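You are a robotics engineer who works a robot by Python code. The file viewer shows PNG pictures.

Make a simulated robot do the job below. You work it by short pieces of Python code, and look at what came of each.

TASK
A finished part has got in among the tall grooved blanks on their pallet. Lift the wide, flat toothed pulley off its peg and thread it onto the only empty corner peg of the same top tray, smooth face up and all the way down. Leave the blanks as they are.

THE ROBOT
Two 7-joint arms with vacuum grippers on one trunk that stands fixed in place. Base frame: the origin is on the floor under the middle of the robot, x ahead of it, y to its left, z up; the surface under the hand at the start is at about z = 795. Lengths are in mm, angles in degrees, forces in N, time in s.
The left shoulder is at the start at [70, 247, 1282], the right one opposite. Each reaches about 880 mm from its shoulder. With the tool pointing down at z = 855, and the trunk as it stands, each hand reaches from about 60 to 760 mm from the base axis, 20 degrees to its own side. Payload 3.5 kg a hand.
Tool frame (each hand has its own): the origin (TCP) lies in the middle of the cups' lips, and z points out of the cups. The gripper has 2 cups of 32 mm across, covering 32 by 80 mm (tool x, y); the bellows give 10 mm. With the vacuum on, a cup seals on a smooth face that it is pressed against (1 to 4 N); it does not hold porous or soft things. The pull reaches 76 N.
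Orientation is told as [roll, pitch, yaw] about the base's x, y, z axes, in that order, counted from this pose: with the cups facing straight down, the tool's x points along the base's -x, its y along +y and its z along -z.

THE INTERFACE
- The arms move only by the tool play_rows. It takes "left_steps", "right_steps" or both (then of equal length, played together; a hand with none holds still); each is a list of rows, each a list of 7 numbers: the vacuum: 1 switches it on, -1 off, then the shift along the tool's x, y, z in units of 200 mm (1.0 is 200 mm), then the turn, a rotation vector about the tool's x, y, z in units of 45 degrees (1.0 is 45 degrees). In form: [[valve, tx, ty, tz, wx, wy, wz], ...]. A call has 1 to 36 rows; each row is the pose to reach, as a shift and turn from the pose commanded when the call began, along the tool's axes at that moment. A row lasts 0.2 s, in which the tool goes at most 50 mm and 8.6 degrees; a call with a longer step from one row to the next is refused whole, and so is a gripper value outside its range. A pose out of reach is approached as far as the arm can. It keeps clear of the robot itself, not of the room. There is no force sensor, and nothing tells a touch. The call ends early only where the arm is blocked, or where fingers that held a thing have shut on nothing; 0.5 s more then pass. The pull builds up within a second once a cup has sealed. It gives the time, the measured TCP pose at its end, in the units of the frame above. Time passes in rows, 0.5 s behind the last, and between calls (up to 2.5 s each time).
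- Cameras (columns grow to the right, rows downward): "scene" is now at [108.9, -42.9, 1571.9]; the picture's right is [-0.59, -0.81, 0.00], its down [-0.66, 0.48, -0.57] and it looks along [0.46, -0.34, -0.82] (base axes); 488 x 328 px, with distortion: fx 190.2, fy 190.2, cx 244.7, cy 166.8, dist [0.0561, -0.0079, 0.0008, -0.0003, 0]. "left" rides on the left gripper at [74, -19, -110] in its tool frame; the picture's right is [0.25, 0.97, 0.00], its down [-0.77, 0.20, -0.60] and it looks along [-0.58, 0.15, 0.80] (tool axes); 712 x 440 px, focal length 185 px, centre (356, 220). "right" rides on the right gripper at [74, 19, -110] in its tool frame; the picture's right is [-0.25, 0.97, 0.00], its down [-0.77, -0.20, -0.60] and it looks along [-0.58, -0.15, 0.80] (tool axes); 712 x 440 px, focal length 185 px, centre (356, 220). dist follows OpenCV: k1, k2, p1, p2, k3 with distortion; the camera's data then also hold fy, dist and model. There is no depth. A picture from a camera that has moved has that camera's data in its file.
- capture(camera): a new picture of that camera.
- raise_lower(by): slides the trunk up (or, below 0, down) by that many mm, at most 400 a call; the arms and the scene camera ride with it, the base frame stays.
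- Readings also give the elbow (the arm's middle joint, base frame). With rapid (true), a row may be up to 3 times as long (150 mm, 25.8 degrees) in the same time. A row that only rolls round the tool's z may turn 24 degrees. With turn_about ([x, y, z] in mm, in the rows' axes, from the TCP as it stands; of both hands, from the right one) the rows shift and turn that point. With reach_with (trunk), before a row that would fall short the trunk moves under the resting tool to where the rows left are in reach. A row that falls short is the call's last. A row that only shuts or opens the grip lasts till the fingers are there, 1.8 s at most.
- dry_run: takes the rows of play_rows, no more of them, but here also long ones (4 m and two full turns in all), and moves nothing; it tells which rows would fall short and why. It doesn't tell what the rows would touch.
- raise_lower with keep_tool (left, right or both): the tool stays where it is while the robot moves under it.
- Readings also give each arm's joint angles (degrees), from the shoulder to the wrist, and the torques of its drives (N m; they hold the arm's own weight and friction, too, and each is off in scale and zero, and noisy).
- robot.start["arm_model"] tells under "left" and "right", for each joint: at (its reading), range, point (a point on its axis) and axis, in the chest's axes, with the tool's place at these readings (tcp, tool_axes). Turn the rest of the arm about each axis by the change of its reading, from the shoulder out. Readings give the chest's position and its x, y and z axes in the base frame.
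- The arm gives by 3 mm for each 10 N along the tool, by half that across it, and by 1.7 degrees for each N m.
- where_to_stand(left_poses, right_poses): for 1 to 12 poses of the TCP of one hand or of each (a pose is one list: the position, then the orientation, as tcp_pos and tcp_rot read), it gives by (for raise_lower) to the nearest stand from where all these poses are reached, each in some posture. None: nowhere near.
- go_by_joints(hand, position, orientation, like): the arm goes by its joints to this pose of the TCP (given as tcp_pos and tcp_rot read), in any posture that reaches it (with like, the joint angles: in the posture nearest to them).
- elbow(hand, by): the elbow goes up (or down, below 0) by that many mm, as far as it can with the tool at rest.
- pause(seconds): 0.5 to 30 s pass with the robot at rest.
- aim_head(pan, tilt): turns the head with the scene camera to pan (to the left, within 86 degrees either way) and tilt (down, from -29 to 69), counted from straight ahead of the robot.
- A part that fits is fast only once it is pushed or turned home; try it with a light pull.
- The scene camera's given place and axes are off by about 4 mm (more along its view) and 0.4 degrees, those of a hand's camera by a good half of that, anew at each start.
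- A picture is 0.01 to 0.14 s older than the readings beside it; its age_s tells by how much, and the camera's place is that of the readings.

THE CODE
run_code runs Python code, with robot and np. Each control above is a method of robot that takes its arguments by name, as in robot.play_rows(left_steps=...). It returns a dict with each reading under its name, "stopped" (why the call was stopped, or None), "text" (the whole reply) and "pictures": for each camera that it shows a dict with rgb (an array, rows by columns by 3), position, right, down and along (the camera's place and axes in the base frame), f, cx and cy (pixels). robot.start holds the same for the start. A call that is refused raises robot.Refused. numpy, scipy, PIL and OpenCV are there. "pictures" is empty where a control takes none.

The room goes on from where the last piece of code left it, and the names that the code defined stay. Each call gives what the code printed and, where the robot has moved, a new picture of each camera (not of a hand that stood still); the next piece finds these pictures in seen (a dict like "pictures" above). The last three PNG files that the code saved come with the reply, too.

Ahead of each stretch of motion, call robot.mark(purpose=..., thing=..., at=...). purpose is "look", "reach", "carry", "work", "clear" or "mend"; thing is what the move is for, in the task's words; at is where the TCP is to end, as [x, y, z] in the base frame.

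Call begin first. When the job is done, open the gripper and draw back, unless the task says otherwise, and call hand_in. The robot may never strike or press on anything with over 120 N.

Request:
begin()

```text
The code runs in /workdir/runs/start0.
time: 0.0
left_tcp_pos: [458.3, -33.8, 1232.6]
left_tcp_rot: [0.0, 0.0, 0.1]
left_joint angles: [145.0, -3.9, 56.3, 95.9, 44.9, -50.8, 14.1]
left_joint torques: [15.23, 6.32, 2.65, -5.53, -0.25, -0.01, 0.18]
left_elbow: [288.9, 196.7, 1562.8]
right_tcp_pos: [386.6, -468.1, 1235.0]
right_tcp_rot: [0.0, 0.0, 0.1]
right_joint angles: [145.7, -9.9, -67.2, 115.8, -53.0, -44.0, -19.5]
right_joint torques: [13.78, -1.74, -5.08, -2.65, 0.09, 0.0, -0.08]
right_elbow: [283.1, -214.6, 1571.2]
trunk travel left (down, up): [-778.0, 62.0]
chest position: [-1.0, 0.2, 1282.2]
chest axes: [[1.0, 0.0, -0.0001], [0.0, 1.0, 0.0001], [0.0001, -0.0001, 1.0]]
head pan, tilt: [-36.0, 55.3]
at 0 s; pictures: scene, right, left
```

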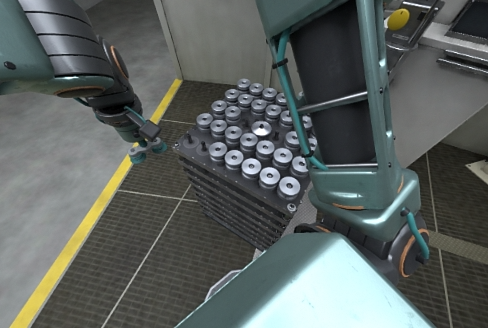

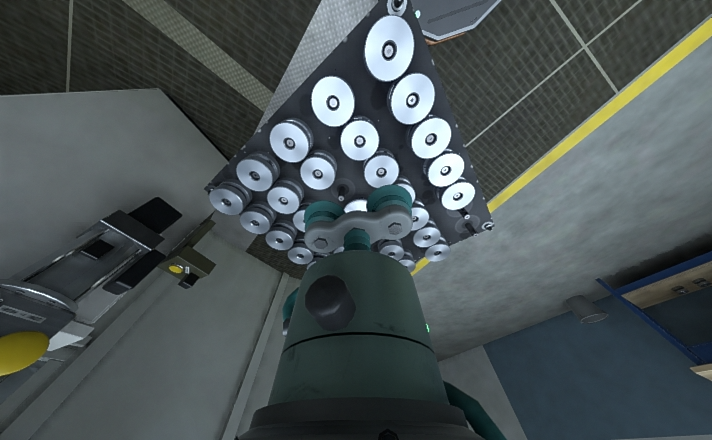

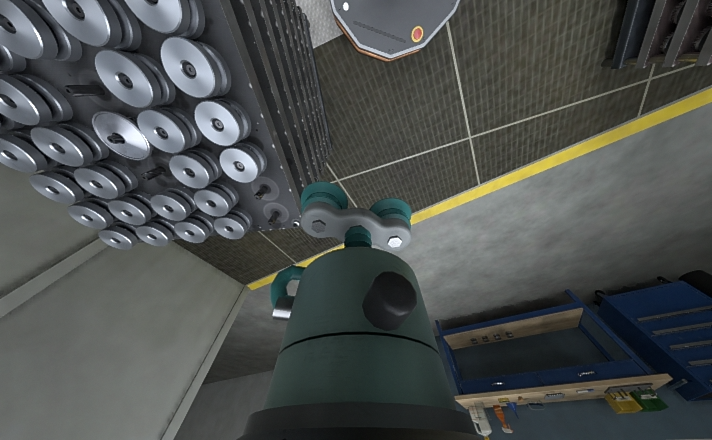

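```python
from PIL import Image
import cv2
S=robot.start
print(S.keys())
P0=S['pictures']
for k,p in P0.items():
    print(k,{a:(b if a!='rgb' else b.shape) for a,b in p.items()})
print(S['arm_model'])
def crop(p,box,s,name):
    im=Image.fromarray(p['rgb']).crop(box); im=im.resize((im.width*s,im.height*s),Image.BICUBIC); im.save(name)
crop(P0['scene'],(160,65,330,235),6,'s.png')
crop(P0['left'],(0,0,340,270),4,'l.png')
crop(P0['right'],(190,0,510,280),4,'r.png')
```

```text
dict_keys(['stopped', 'text', 'time', 'left_tcp_pos', 'left_tcp_rot', 'left_joint angles', 'left_joint torques', 'left_elbow', 'right_tcp_pos', 'right_tcp_rot', 'right_joint angles', 'right_joint torques', 'right_elbow', 'trunk travel left (down, up)', 'chest position', 'chest axes', 'head pan, tilt', 'pictures', 'arm_model'])
scene {'position': array([ 108.9,  -42.9, 1571.9]), 'right': array([-0.5883, -0.8086,  0.    ]), 'down': array([-0.6647,  0.4836, -0.5694]), 'along': array([ 0.4605, -0.335 , -0.8221]), 'f': 190.2, 'cx': 244.7, 'cy': 166.8, 'fy': 190.2, 'dist': array([ 0.0561, -0.0079,  0.0008, -0.0003,  0.    ]), 'model': 'radial', 'age_s': 0.085, 'rgb': (328, 488, 3)}
right {'position': array([ 313.5, -449.4, 1344.4]), 'right': array([ 2.539e-01,  9.672e-01, -1.000e-04]), 'down': array([ 0.7711, -0.2023,  0.6036]), 'along': array([ 0.5838, -0.1533, -0.7973]), 'f': 184.7, 'cx': 356.0, 'cy': 220.0, 'age_s': 0.084, 'rgb': (440, 712, 3)}
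left {'position': array([ 384. ,  -52.1, 1342.6]), 'right': array([-2.524e-01,  9.676e-01, -7.000e-04]), 'down': array([0.7709, 0.2015, 0.6042]), 'along': array([ 0.5848,  0.1521, -0.7969]), 'f': 184.7, 'cx': 356.0, 'cy': 220.0, 'age_s': 0.085, 'rgb': (440, 712, 3)}
{'left': {'at': [144.97, -3.94, 56.27, 95.91, 44.9, -50.8, 14.08], 'range': [[-66.0, 170.0], [-23.0, 147.0], [-147.0, 147.0], [2.0, 144.0], [-84.0, 84.0], [-115.0, 115.0], [-172.0, 172.0]], 'point': [[69.8, 174.4, 0.1], [69.8, 246.9, 0.0], [131.2, 239.5, 87.6], [287.5, 196.6, 280.6], [398.9, -17.7, 190.0], [457.3, -32.4, 140.9], [457.3, -32.4, 85.9]], 'axis': [[0.0, -1.0, 0.0001], [-0.8189, 0.0001, 0.5739], [-0.5725, 0.0686, -0.817], [0.703, 0.5539, -0.4461], [0.613, -0.1537, 0.775], [-0.2433, -0.9699, 0.0001], [-0.0001, 0.0001, 1.0]], 'slides': [False, False, False, False, False, False, False], 'tcp': [457.3, -32.4, -49.1], 'tool_axes': [[-1.0, 0.0, -0.0001], [0.0, 1.0, -0.0001], [0.0001, -0.0001, -1.0]]}, 'right': {'at': [145.71, -9.93, -67.16, 115.78, -52.97, -44.02, -19.49], 'range': [[-66.0, 170.0], [-23.0, 147.0], [-147.0, 147.0], [2.0, 144.0], [-84.0, 84.0], [-115.0, 115.0], [-172.0, 172.0]], 'point': [[69.8, -174.0, 0.1], [69.8, -246.5, 0.1], [129.3, -228.0, 87.3], [280.8, -213.1, 288.2], [334.7, -449.1, 199.0], [385.5, -467.1, 143.1], [385.5, -467.2, 88.1]], 'axis': [[0.0, -1.0, 0.0001], [0.8263, -0.0001, -0.5633], [0.5548, 0.1725, 0.8139], [0.7238, 0.3823, -0.5744], [-0.678, 0.2395, -0.6949], [-0.3336, -0.9427, 0.0006], [-0.0001, -0.0006, -1.0]], 'slides': [False, False, False, False, False, False, False], 'tcp': [385.5, -467.2, -46.9], 'tool_axes': [[-1.0, 0.0, 0.0001], [0.0, 1.0, -0.0006], [-0.0001, -0.0006, -1.0]]}}
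at 0 s; pictures: s.png, l.png, r.png
```

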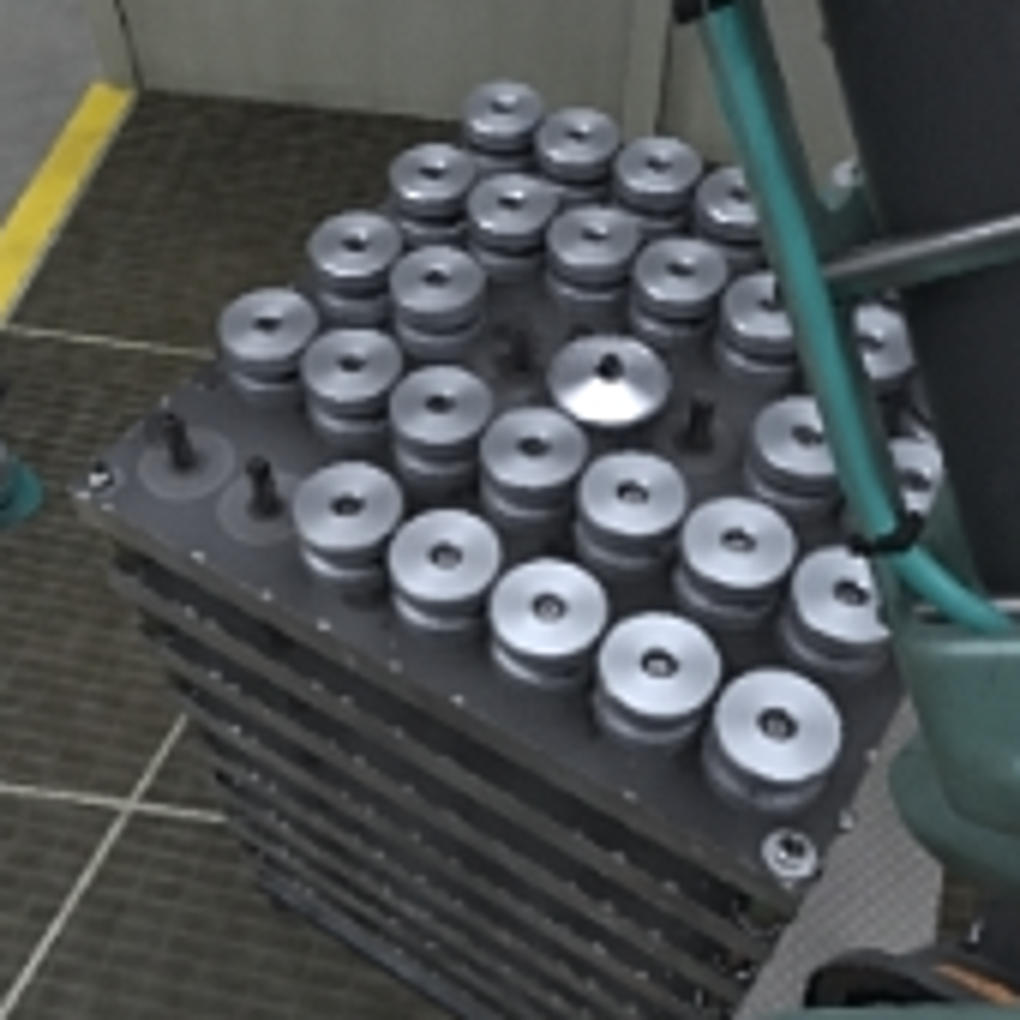

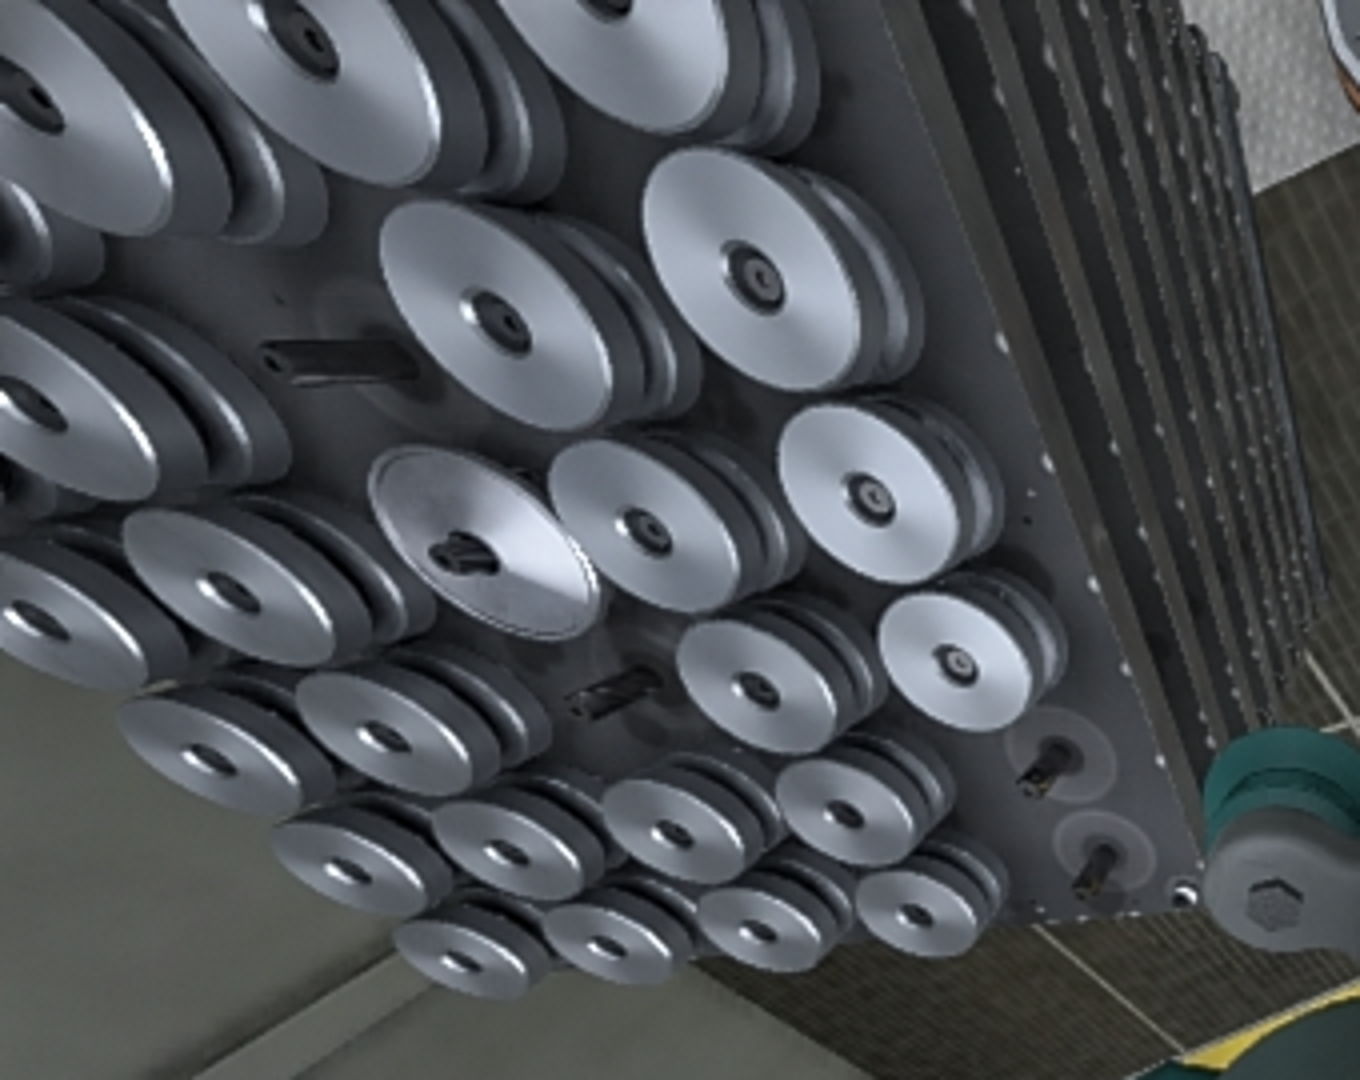

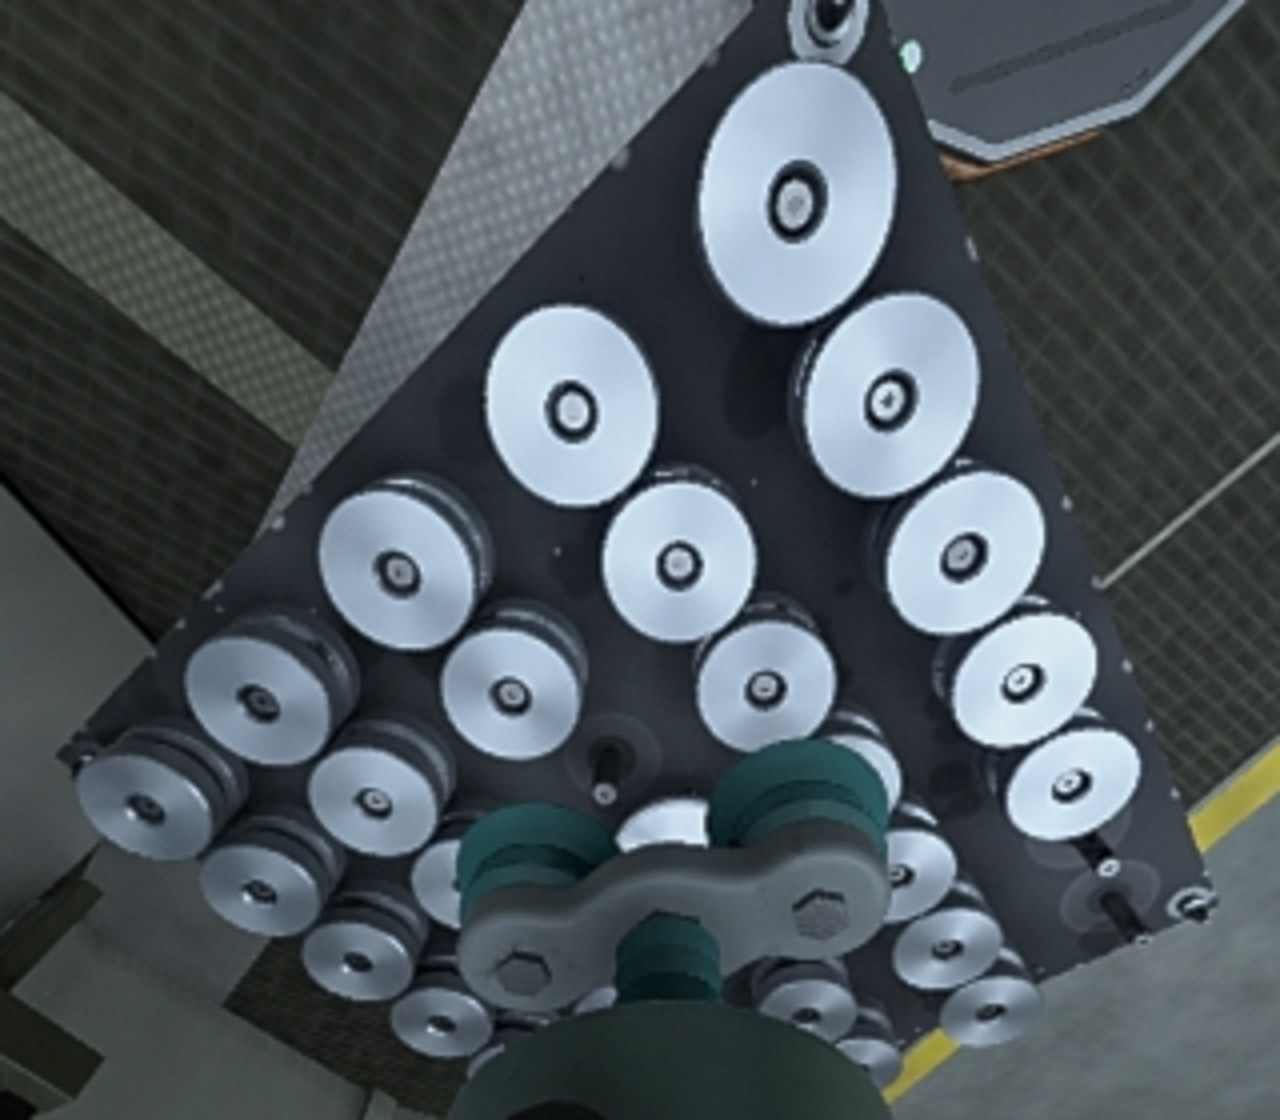

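```python
from scipy.optimize import least_squares
from scipy.spatial.transform import Rotation as Rot
def Rm(p): return np.array([p['right'],p['down'],p['along']],float)
def proj(p,X):
    X=np.atleast_2d(np.array(X,float)); c=(X-p['position'])@Rm(p).T
    x=c[:,0]/c[:,2]; y=c[:,1]/c[:,2]
    if 'dist' in p and p['dist'] is not None:
        k1,k2,p1,p2,k3=p['dist']; r2=x*x+y*y; k=1+k1*r2+k2*r2**2+k3*r2**3
        x,y=x*k+2*p1*x*y+p2*(r2+2*x*x), y*k+p1*(r2+2*y*y)+2*p2*x*y
    return np.c_[p['f']*x+p['cx'],p.get('fy',p['f'])*y+p['cy']]
def ray(p,uv):
    x=(uv[0]-p['cx'])/p['f']; y=(uv[1]-p['cy'])/p.get('fy',p['f'])
    if 'dist' in p:
        K=np.array([[p['f'],0,p['cx']],[0,p['fy'],p['cy']],[0,0,1]])
        x,y=cv2.undistortPoints(np.array([[uv]],float),K,np.array(p['dist']))[0,0]
    d=Rm(p).T@np.array([x,y,1]); return d/np.linalg.norm(d)
def onz(p,uv,z):
    d=ray(p,uv); return p['position']+d*(z-p['position'][2])/d[2]
def tri(obs):
    A=np.zeros((3,3));b=np.zeros(3)
    for p,uv in obs:
        d=ray(p,uv);M=np.eye(3)-np.outer(d,d);A+=M;b+=M@p['position']
    X=np.linalg.solve(A,b)
    return X,[np.round(proj(p,X)[0]-uv,1) for p,uv in obs]
sc=lambda x,y:(160+x/6-.5,65+y/6-.5)
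lc=lambda x,y:(x/4-.5,y/4-.5)
rc=lambda x,y:(190+x/4-.5,y/4-.5)
s,l,r=P0['scene'],P0['left'],P0['right']
pts={
'b0_2':[(s,sc(347,505)),(l,lc(956,661)),(r,rc(1070,784))],
'b0_3':[(s,sc(445,555)),(l,lc(868,494)),(r,rc(1022,680))],
'b0_4':[(s,sc(548,606)),(l,lc(754,276)),(r,rc(963,555))],
'b0_5':[(s,sc(659,663)),(r,rc(889,400))],
'b0_6':[(s,sc(777,724)),(r,rc(797,202))],
'b1_4':[(s,sc(632,492)),(l,lc(497,320)),(r,rc(765,687))],
'b1_5':[(s,sc(737,540)),(l,lc(303,35)),(r,rc(678,563))],
'b1_3':[(s,sc(533,447)),(l,lc(643,527))],
'b1_2':[(s,sc(439,403)),(l,lc(757,688)),(r,rc(897,875))],
'b1_1':[(s,sc(350,364)),(l,lc(843,814)),(r,rc(946,948))],
'b1_0':[(s,sc(266,323)),(l,lc(916,914)),(r,rc(989,1013))],
'corner top':[(s,sc(170,420)),(l,lc(1085,887)),(r,rc(1142,938))],
'corner base':[(s,sc(185,462)),(l,lc(1105,854)),(r,rc(1112,897))],
'p01 top':[(s,sc(257,463)),(l,lc(1031,784)),(r,rc(1108,867))],
'p2_4 top':[(s,sc(702,402)),(l,lc(272,360)),(r,rc(603,794))],
'p2_4 base':[(s,sc(695,443)),(l,lc(408,361)),(r,rc(613,757))],
'pul peg top':[(s,sc(609,361)),(l,lc(442,555))],
'pul centre':[(s,sc(609,379)),(l,lc(485,543))],
}
for k,o in pts.items():
    X,e=tri(o);print(k,np.round(X,1),e)
crop(l,(80,95,170,175),12,'l.png')
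crop(s,(240,110,285,150),20,'s.png')
```

```text
b0_2 [ 598.3 -263.1  944.7] [array([1.7, 0.7]), array([1.3, 2.3]), array([1.2, 0.5])]
b0_3 [ 520.2 -293.9  946. ] [array([1.6, 0.5]), array([1.5, 2.6]), array([1.4, 0.4])]
b0_4 [ 443.8 -324.7  946.8] [array([1.6, 0.6]), array([1.5, 3.3]), array([1.7, 0.4])]
b0_5 [ 370.4 -356.1  940.7] [array([0.8, 0.5]), array([1., 2.])]
b0_6 [ 292.6 -386.9  941.5] [array([0.9, 0.4]), array([1.3, 2.3])]
b1_4 [ 487.2 -433.7  947.9] [array([1.6, 0.5]), array([2. , 3.1]), array([1.6, 0.5])]
b1_5 [ 410.9 -464.6  946.8] [array([1.6, 0.6]), array([1.6, 4.3]), array([1.9, 0.3])]
b1_3 [ 547.8 -381.1  976.1] [array([-0. ,  0.4]), array([-0.7,  0.5])]
b1_2 [ 641.4 -371.8  947. ] [array([1.7, 0.7]), array([1.6, 2. ]), array([1.2, 0.8])]
b1_1 [ 719.9 -341.7  945. ] [array([1.8, 0.4]), array([2.2, 1.4]), array([1. , 0.8])]
b1_0 [ 799.8 -311.4  943.6] [array([1.7, 0.6]), array([1.6, 1.6]), array([0.7, 0.6])]
corner top [ 753.5 -200.5  936.2] [array([1.6, 1. ]), array([0.8, 2.1]), array([0.6, 0.4])]
corner base [ 753.2 -200.8  891.3] [array([1.5, 0.7]), array([1.2, 1. ]), array([0.7, 1.1])]
p01 top [ 675.7 -231.7  938.3] [array([1.5, 0.9]), array([0.7, 2.5]), array([0.8, 0.1])]
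p2_4 top [ 531.5 -542.7  941.2] [array([ 1.9, -0.1]), array([3.5, 3.7]), array([ 1.9, -0.5])]
p2_4 base [ 532.4 -541.   892.2] [array([1.2, 0.4]), array([0.8, 2.8]), array([ 1.1, -0.2])]
pul peg top [ 588.4 -483.   970.3] [array([0. , 0.4]), array([-0.7,  0.6])]
pul centre [ 589.2 -485.5  948.7] [array([-0. ,  0.6]), array([-1.1,  0.8])]
at 0 s; pictures: l.png, s.png
```

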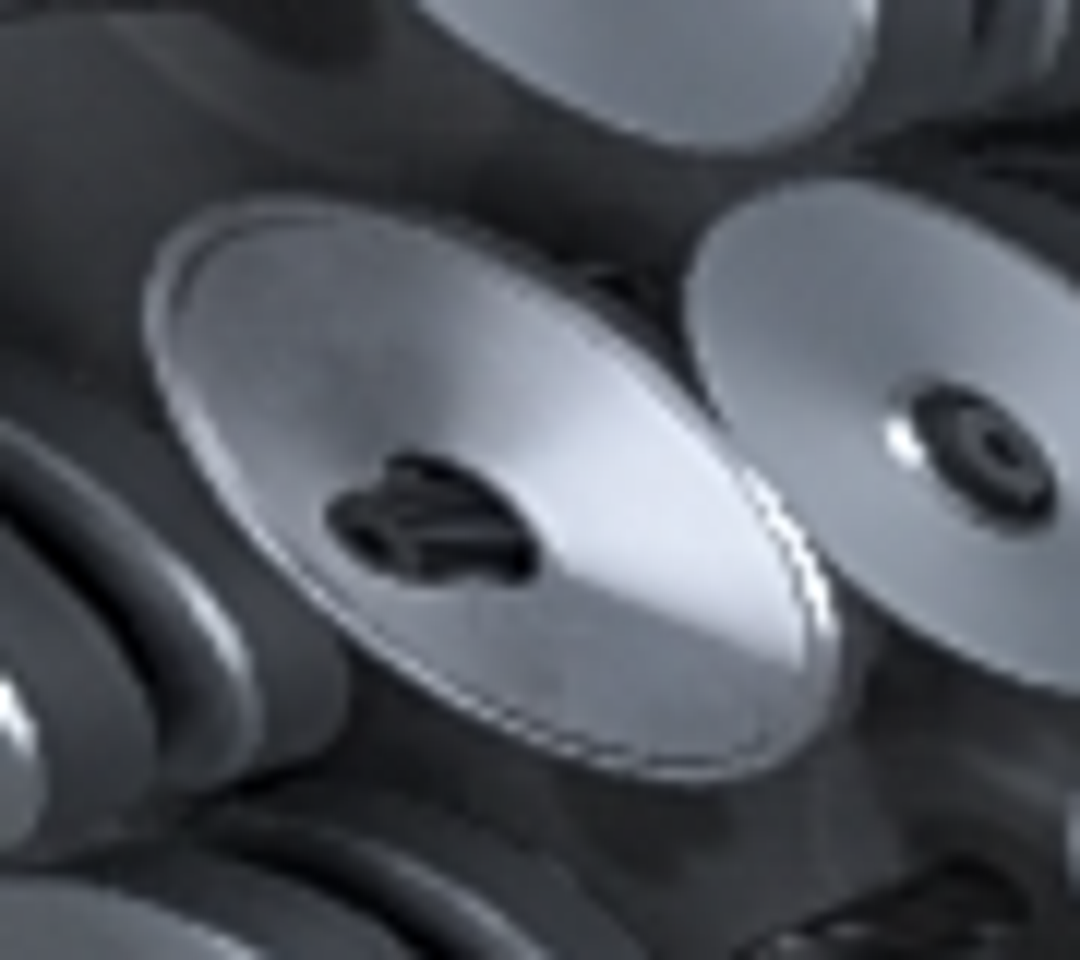

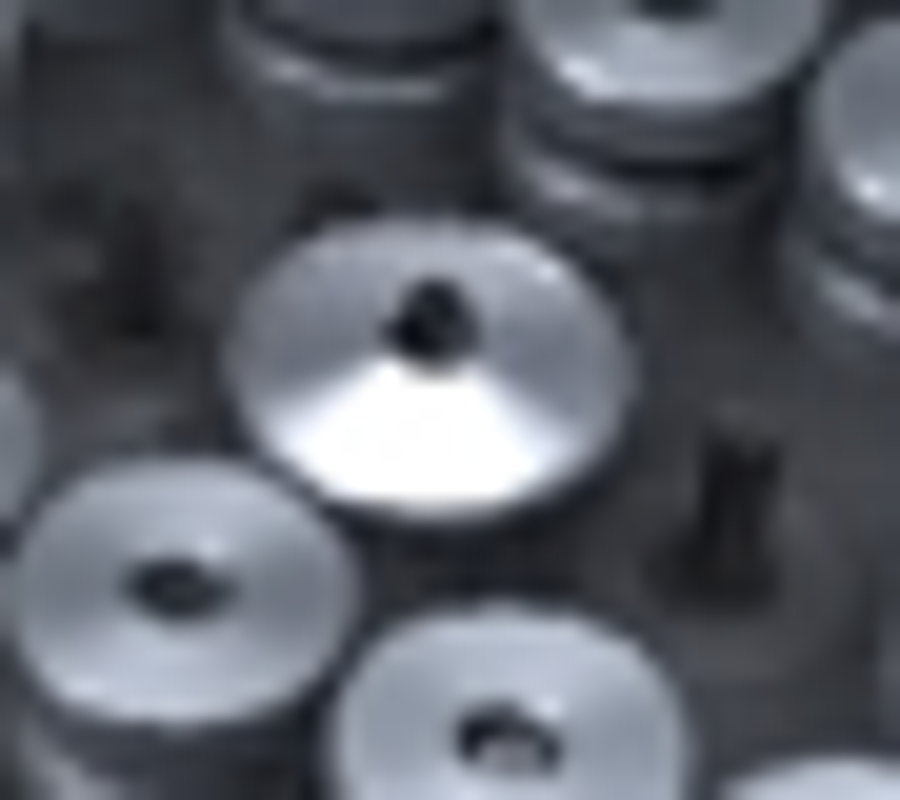

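```python
for yaw in [-90,-60,-30,0,30,60,90]:
    try:
        w=robot.where_to_stand(right_poses=[[608,-511,920,0,0,yaw],[608,-511,1010,0,0,yaw],[745,-200,1000,0,0,yaw],[745,-200,920,0,0,yaw]])
        print(yaw,w['text'])
    except Exception as e: print(e)
from scipy.ndimage import map_coordinates
def ortho(p,c,z,half,res):
    g=np.arange(-half,half+1e-6,res)
    # picture: up = +x, left = +y
    XX,YY=np.meshgrid(c[0]-g,c[1]-g,indexing='ij')
    uv=proj(p,np.c_[XX.ravel(),YY.ravel(),np.full(XX.size,z)])-0.5
    m=uv.reshape(len(g),len(g),2).astype(np.float32)
    return cv2.remap(p['rgb'],m[...,0],m[...,1],cv2.INTER_CUBIC)
Image.fromarray(ortho(l,(610,-510),945,450,0.9)).save('l.png')
Image.fromarray(ortho(r,(610,-510),945,450,0.9)).save('r.png')
Image.fromarray(ortho(s,(610,-510),945,450,0.9)).save('s.png')
```

```text
-90 by: None
-60 by: None
-30 by: None
0 by: None
30 by: None
60 by: None
90 by: None
at 0 s; pictures: scene, l.png, r.png, s.png
```

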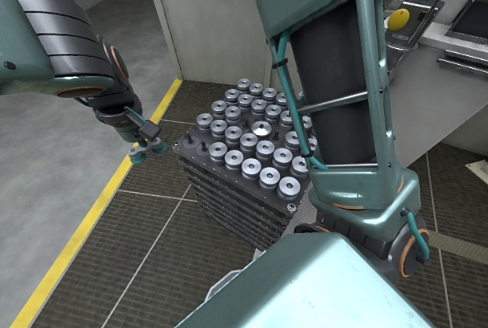

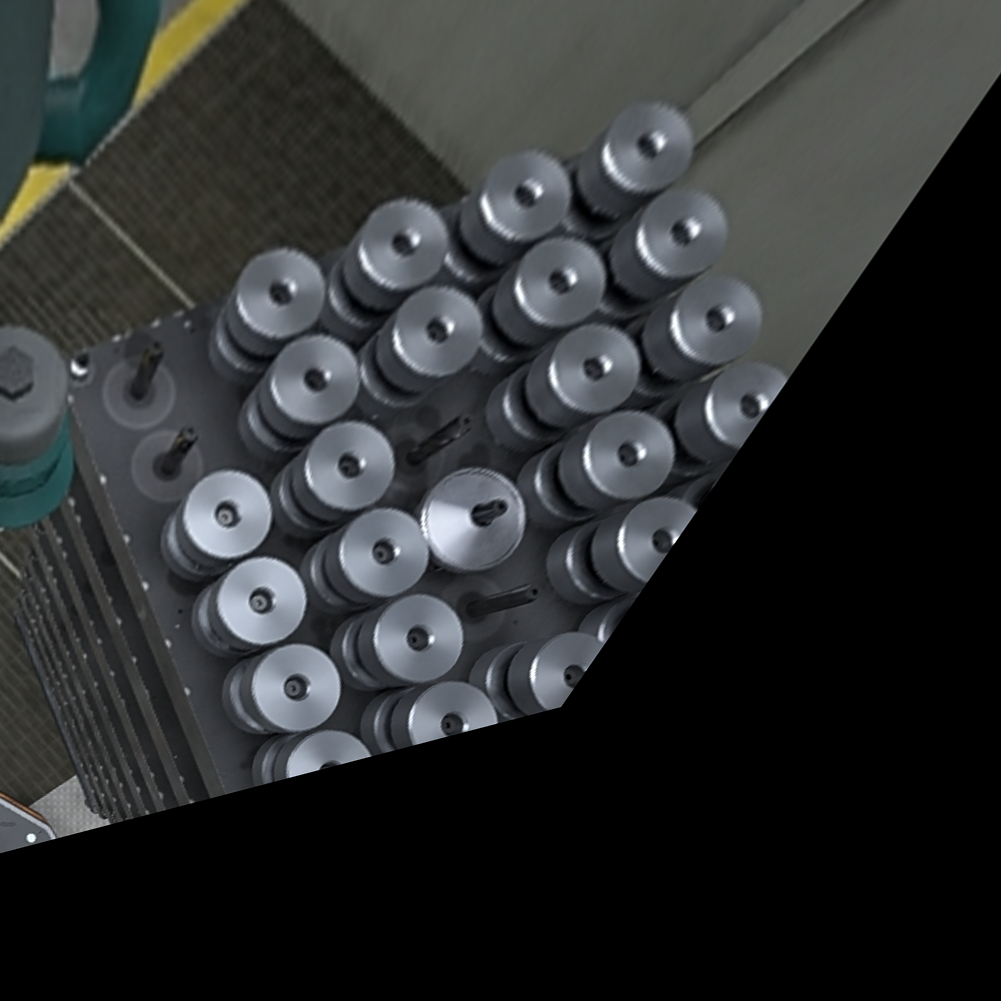

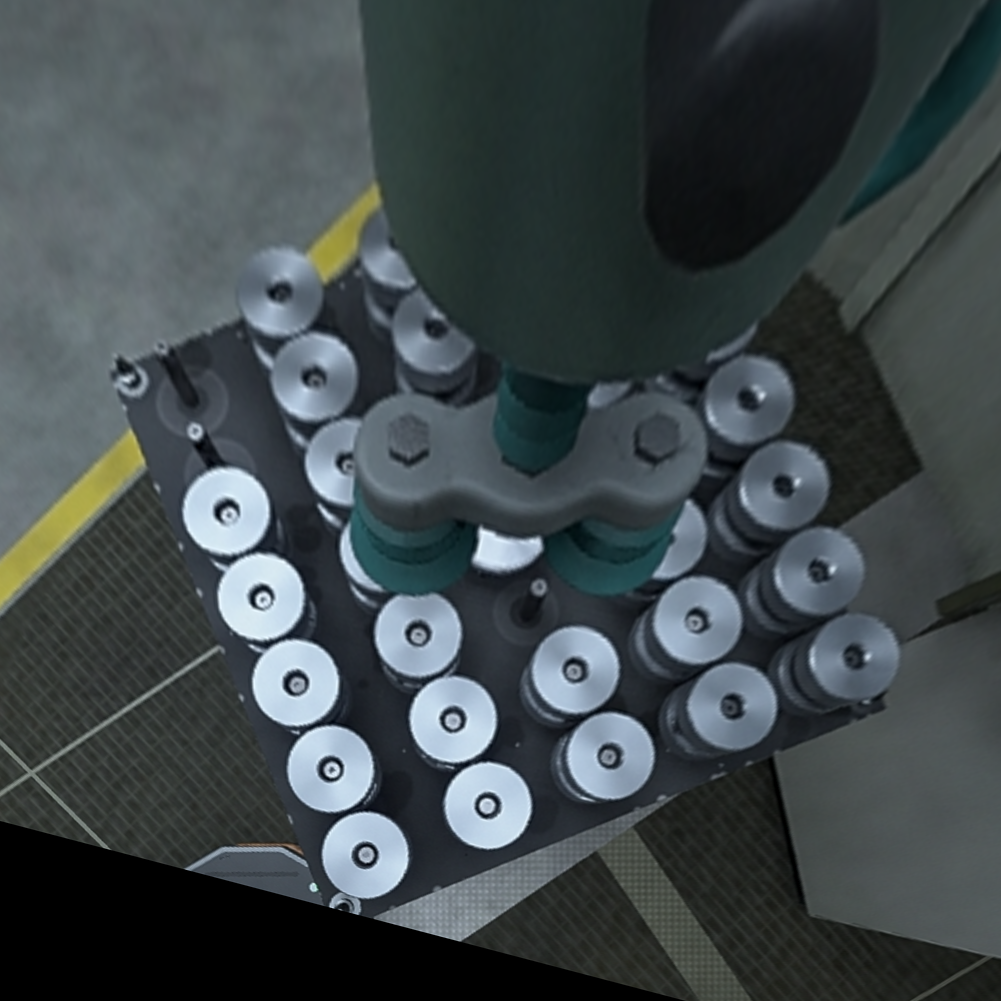

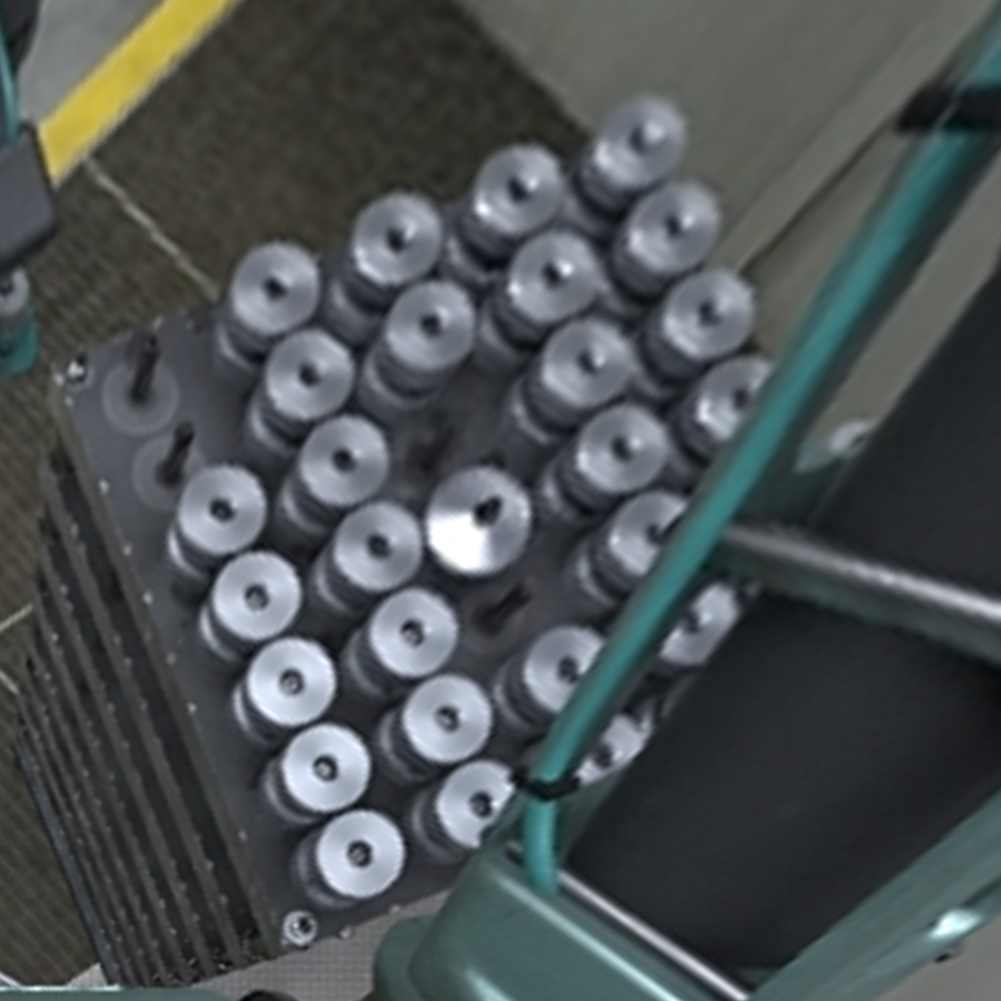

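```python
for pos in [[608,-511,920],[608,-511,1010],[755,-200,920],[745,-200,1000],[745,-200,920],[735,-200,920],[725,-200,920],[700,-200,920]]:
    out=[]
    for yaw in [0]:
        w=robot.where_to_stand(right_poses=[pos+[0,0,yaw]]); out.append(w['text'])
        w=robot.where_to_stand(left_poses=[pos+[0,0,yaw]]); out.append(w['text'])
    print(pos,out)
R0=np.diag([-1.,1,-1])
def toolR(rpy): return Rot.from_euler('xyz',rpy,degrees=True).as_matrix()@R0
def rows_to(p0,Rc,poses,valve):
    out=[]
    for i,(p,Rt) in enumerate(poses):
        t=Rc.T@(np.array(p,float)-p0)/200
        w=Rot.from_matrix(Rc.T@Rt).as_rotvec(degrees=True)/45
        v=valve[i] if hasattr(valve,'__len__') else valve
        out.append([float(v)]+[float(a) for a in t]+[float(a) for a in w])
    return out
p0=np.array(S['right_tcp_pos']);Rc=toolR(S['right_tcp_rot'])
for pos in [[608,-511,920],[755,-200,920],[755,-200,980]]:
    d=robot.dry_run(right_steps=rows_to(p0,Rc,[(pos,toolR([0,0,0]))],-1))
    print(d['text'])
```

```text
[608, -511, 920] ['by: -100.0', 'by: None']
[608, -511, 1010] ['by: 0.0', 'by: None']
[755, -200, 920] ['by: None', 'by: None']
[745, -200, 1000] ['by: None', 'by: None']
[745, -200, 920] ['by: None', 'by: None']
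[735, -200, 920] ['by: None', 'by: None']
[725, -200, 920] ['by: -200.0', 'by: None']
[700, -200, 920] ['by: -100.0', 'by: None']
every row is in reach
right hand would fall short: row 1 (row 1: the arm is stretched; short by 17.0 mm and 0.0 degrees; the last pose is in reach with the trunk moved by -100.0 mm; with reach_with the robot looks for a place from which the rows are in reach)
right hand would fall short: row 1 (row 1: the arm is stretched; short by 5.0 mm and 0.0 degrees; another posture of the arm reaches the last pose; with reach_with the robot looks for a place from which the rows are in reach)
at 0 s; pictures: scene
```

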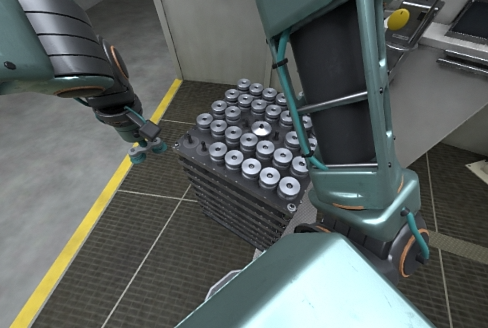

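```python
def avgcap(cam,n=6):
    ps=[robot.capture(camera=cam)['pictures'][cam] for i in range(n)]
    p=dict(ps[-1]); a=np.array([q['rgb'] for q in ps],float)
    print(cam,'std',a.std(0).mean(),[q['position'] for q in ps[:2]])
    p['rgb']=np.clip(a.mean(0)+.5,0,255).astype(np.uint8); return p
l0=avgcap('left',3); r0=avgcap('right',3); s0=avgcap('scene',3)
Image.fromarray(ortho(l0,(608,-511),920,70,0.14)).save('l.png')
Image.fromarray(ortho(s0,(608,-511),920,70,0.14)).save('s.png')
Image.fromarray(ortho(r0,(608,-511),920,70,0.14)).save('r.png')
```

```text
left std 1.590864949122077 [array([ 384. ,  -52.1, 1342.6]), array([ 384. ,  -52.1, 1342.6])]
right std 1.1858410146364127 [array([ 313.5, -449.4, 1344.4]), array([ 313.5, -449.4, 1344.4])]
scene std 0.5822707442726223 [array([ 108.9,  -42.9, 1571.9]), array([ 108.9,  -42.9, 1571.9])]
at 0 s; pictures: l.png, s.png, r.png
```

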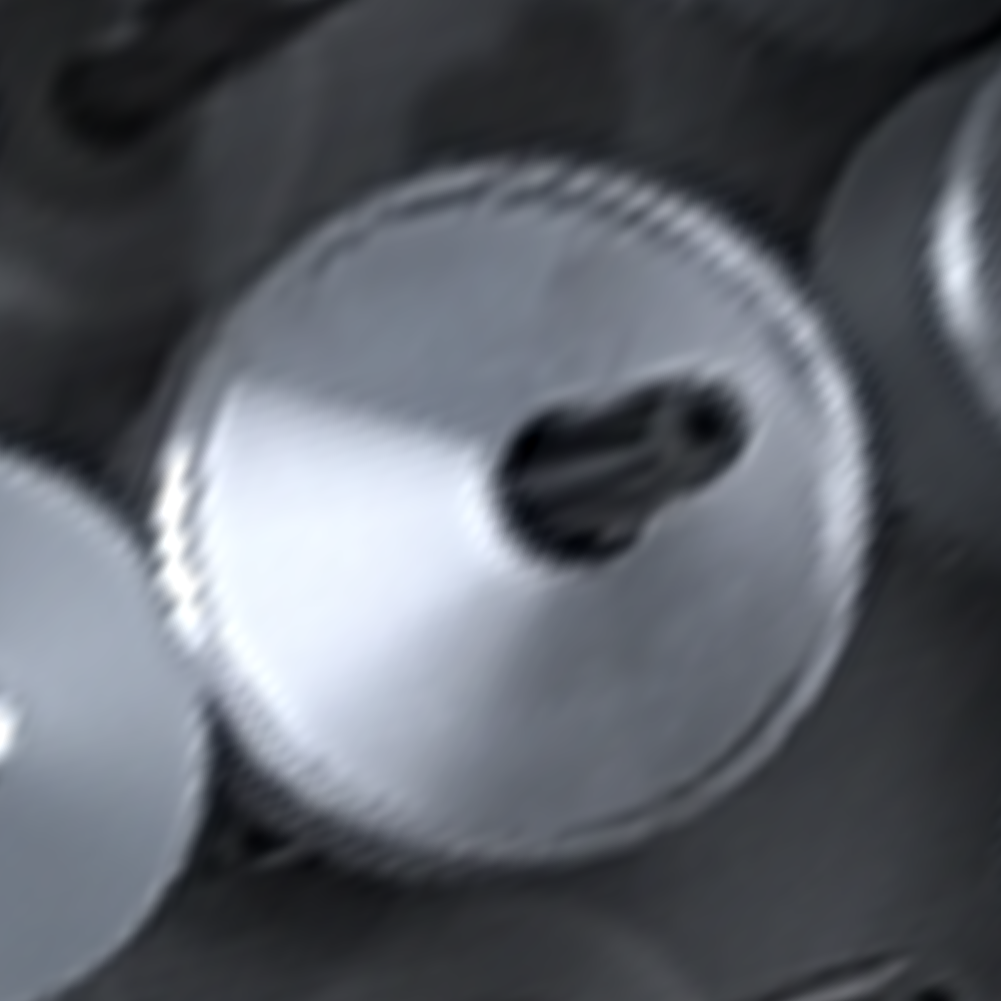

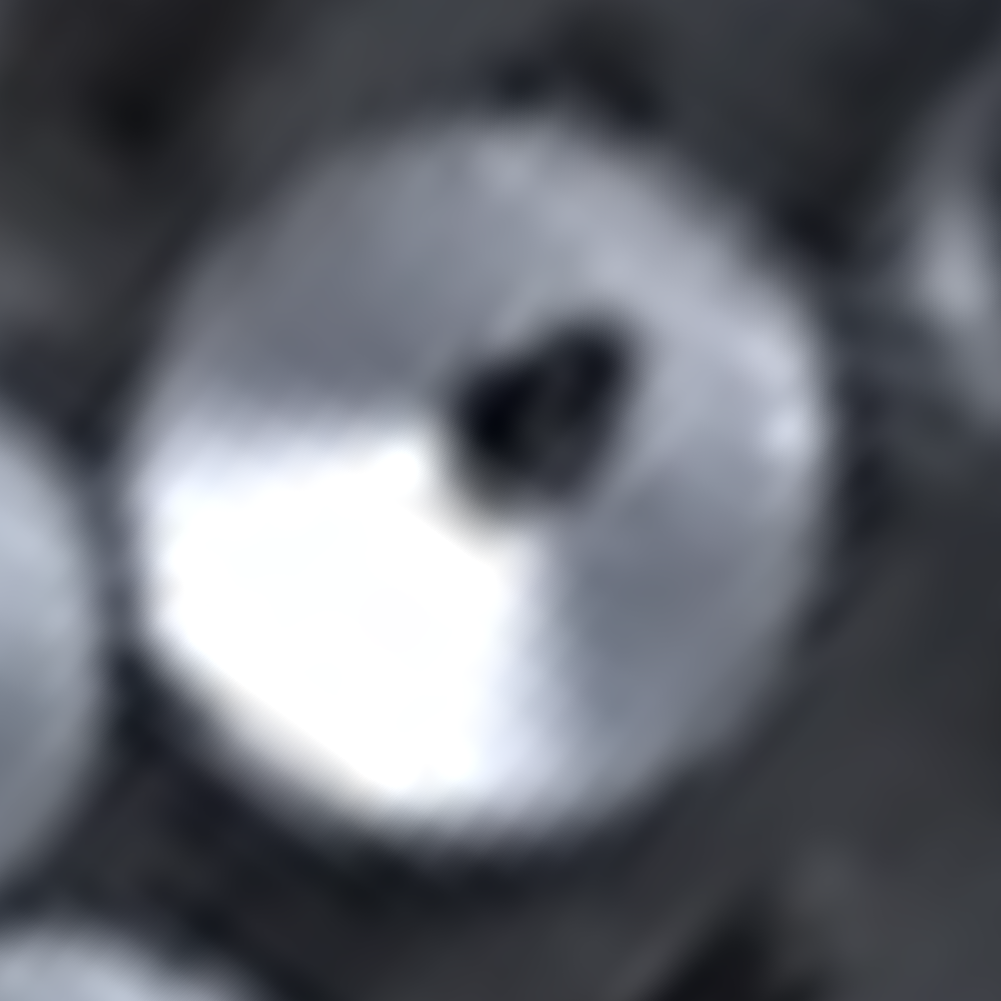

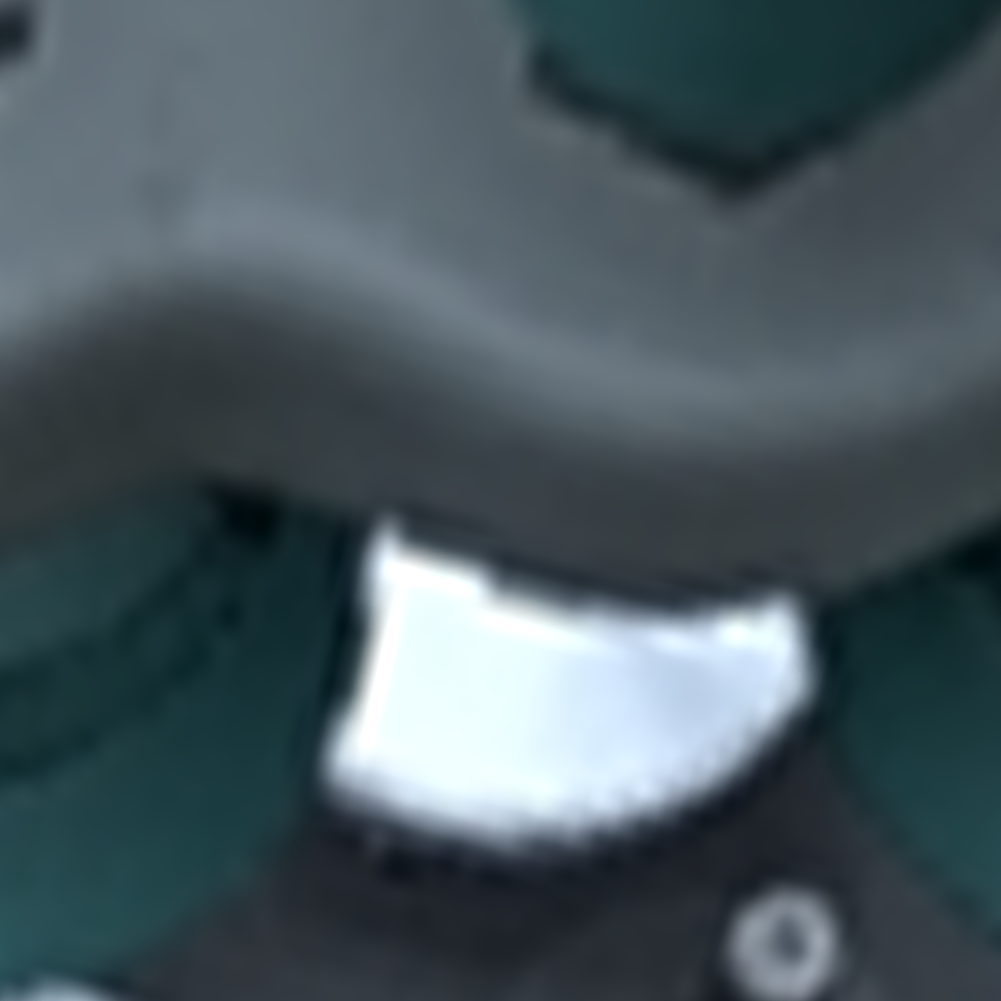

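```python
def circ(c,r,n=90,R=np.eye(3)):
    a=np.linspace(0,2*np.pi,n,endpoint=False)
    return np.array(c,float)+(np.c_[np.cos(a),np.sin(a),0*a]*r)@R.T
def overlay(p,box,sf,curves,name,gamma=1.0):
    im=Image.fromarray(p['rgb']).crop(box); im=np.array(im.resize((im.width*sf,im.height*sf),Image.BICUBIC))
    im=(255*(im/255.)**gamma).astype(np.uint8)
    cols=[(255,0,0),(0,255,0),(255,255,0),(255,0,255),(0,160,255)]
    for i,X in enumerate(curves):
        uv=(proj(p,X)-box[:2])*sf
        for u,v in uv:
            if abs(u)<1e4 and abs(v)<1e4: cv2.circle(im,(int(u),int(v)),1,cols[i%5],-1)
    Image.fromarray(im).save(name)
cups=[circ(p0+Rc@np.array([0,y,0]),16,R=Rc) for y in(-24,24)]
overlay(r0,(290,170,430,270),9,cups,'r.png',0.7)
for pitch in(-6,):
    Rt=toolR([0,pitch,0]);print(Rt[:,2])
    d=robot.dry_run(right_steps=rows_to(p0,Rc,[([594,-511,1030],Rt),([594,-511,915],Rt),([594,-511,1000],Rt),([741,-200,1000],Rt),([741,-200,915],Rt)],-1))
    print(d['text'])
    print(robot.where_to_stand(right_poses=[[594,-511,915,0,pitch,0],[594,-511,1010,0,pitch,0],[741,-200,1000,0,pitch,0],[741,-200,915,0,pitch,0]])['text'])
```

```text
[ 0.10452846  0.         -0.9945219 ]
every row is in reach
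by: -100.0
at 0 s; pictures: scene, r.png
```

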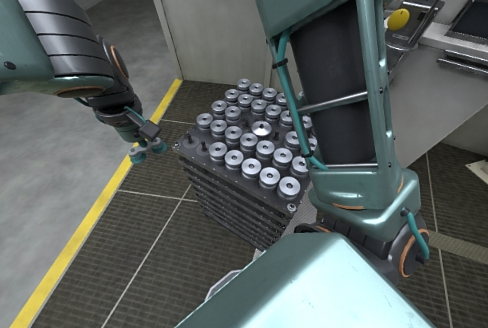

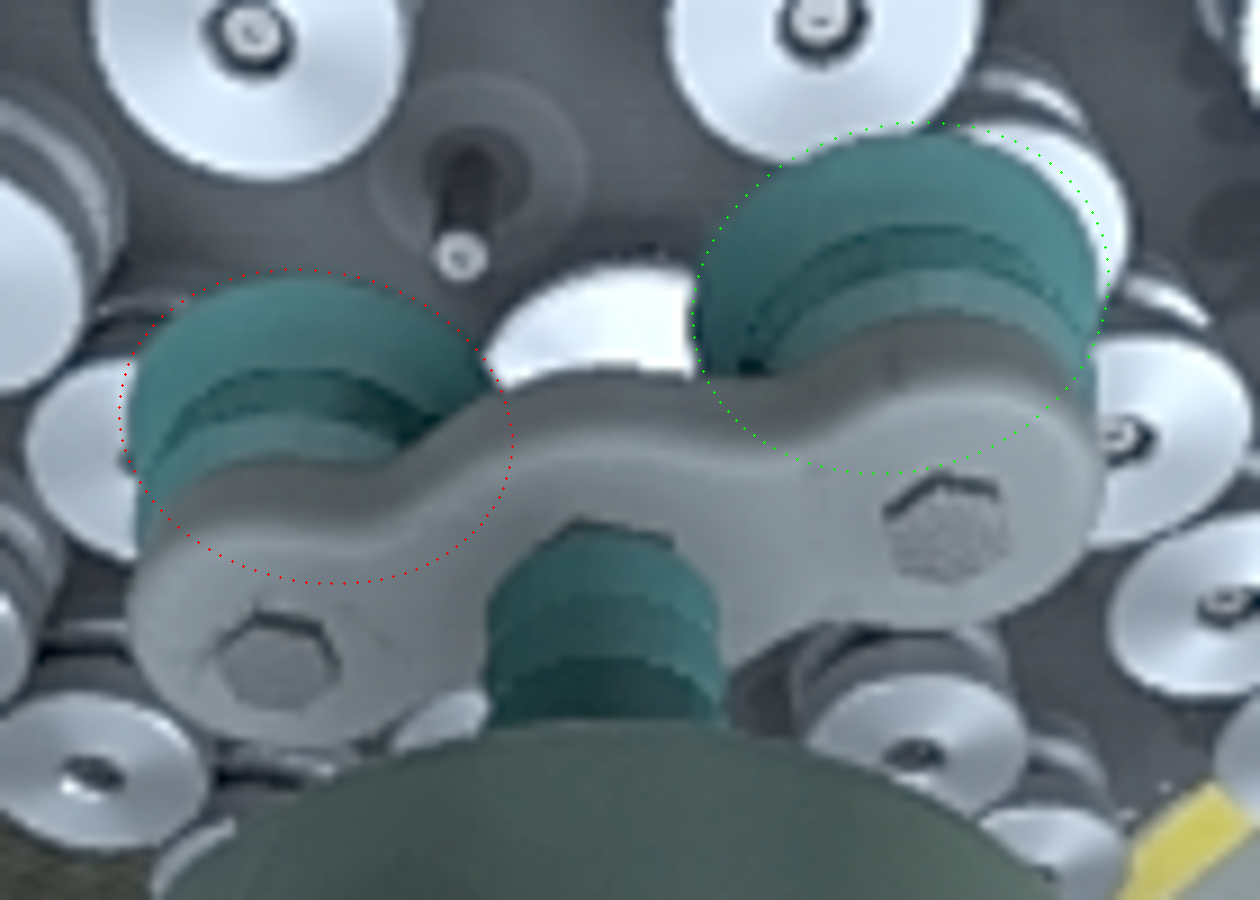

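```python
views=[('right',r0),('left',l0),('scene',s0)]
cmd={'p':np.array(S['right_tcp_pos'],float),'R':toolR(S['right_tcp_rot'])}
def ease(n):
    t=np.arange(1,n+1)/n; return 0.5*t+0.5*(t*t*(3-2*t))
def play(poses,valve,dry=False):
    rows=rows_to(cmd['p'],cmd['R'],poses,valve)
    if dry: return robot.dry_run(right_steps=rows)
    res=robot.play_rows(right_steps=rows)
    cmd['p']=np.array(poses[-1][0],float);cmd['R']=poses[-1][1]
    print('stopped',res['stopped'],'pos',res['right_tcp_pos'],'rot',res['right_tcp_rot'],'cmd',np.round(cmd['p'],1),'\n q',res['right_joint angles'],'tau',res['right_joint torques'],'chest',res['chest position'])
    return res
def line(p,Rt,n,pa=None,Ra=None):
    pa=cmd['p'] if pa is None else np.array(pa,float);Ra=cmd['R'] if Ra is None else Ra
    w=Rot.from_matrix(Ra.T@Rt).as_rotvec()
    return [(pa+(np.array(p,float)-pa)*t,Ra@Rot.from_rotvec(w*t).as_matrix()) for t in ease(n)]
robot.mark(purpose='reach',thing='wide, flat toothed pulley',at=[594,-511,920])
res=robot.raise_lower(by=-100)
print(res['text'])
r1=avgcap('right',3);l1=avgcap('left',3);s1=avgcap('scene',3)
views+=[('right',r1),('left',l1),('scene',s1)]
cmd={'p':np.array(res['right_tcp_pos'],float),'R':toolR(res['right_tcp_rot'])}
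res1=res
res=play(line([596,-511,1040],toolR([0,-5.5,0]),7),-1)
res2=res
r2=avgcap('right',3);views.append(('right',r2))
Image.fromarray(ortho(r2,(608,-511),920,100,0.2)).save('r.png')
```

```text
time: 1.8
left_tcp_pos: [455.6, -33.5, 1133.3]
left_tcp_rot: [0.0, 0.0, 0.1]
left_joint angles: [145.0, -3.9, 56.3, 95.9, 44.9, -50.8, 14.1]
left_joint torques: [14.85, 6.22, 2.37, -5.24, -0.33, 0.08, 0.23]
left_elbow: [289.7, 196.0, 1462.8]
right_tcp_pos: [384.8, -466.8, 1136.1]
right_tcp_rot: [0.0, 0.0, 0.1]
right_joint angles: [145.7, -10.0, -67.2, 115.8, -52.9, -44.0, -19.5]
right_joint torques: [13.49, -1.91, -4.68, -2.5, 0.24, 0.09, -0.16]
right_elbow: [279.8, -214.3, 1471.6]
trunk travel left (down, up): [-678.0, 162.0]
chest position: [-0.7, 0.8, 1184.1]
chest axes: [[1.0, 0.0, 0.0004], [0.0, 1.0, -0.0001], [-0.0004, 0.0001, 1.0]]
head pan, tilt: [-36.0, 55.3]
right std 2.763078812563956 [array([ 312.9, -448.5, 1245.1]), array([ 312.9, -448.5, 1245.1])]
left std 1.0886265498433172 [array([ 382.7,  -51.6, 1242.5]), array([ 382.7,  -51.6, 1242.5])]
scene std 0.5817482654568075 [array([ 108.1,  -42.5, 1472.6]), array([ 108.1,  -42.5, 1472.6])]
stopped None pos [595.9, -512.9, 1038.2] rot [0.0, -5.7, -0.1] cmd [ 596. -511. 1040.] 
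 q [126.6, 10.5, -44.3, 73.2, -46.5, -43.0, 2.0] tau [20.21, -3.91, -3.92, -3.29, 0.22, 0.18, -0.02] chest [-0.6, 0.9, 1184.1]
right std 3.5692392840228186 [array([ 513.5, -493.6, 1139.2]), array([ 513.5, -493.6, 1139.2])]
at 4 s; pictures: scene, right, left, r.png
```

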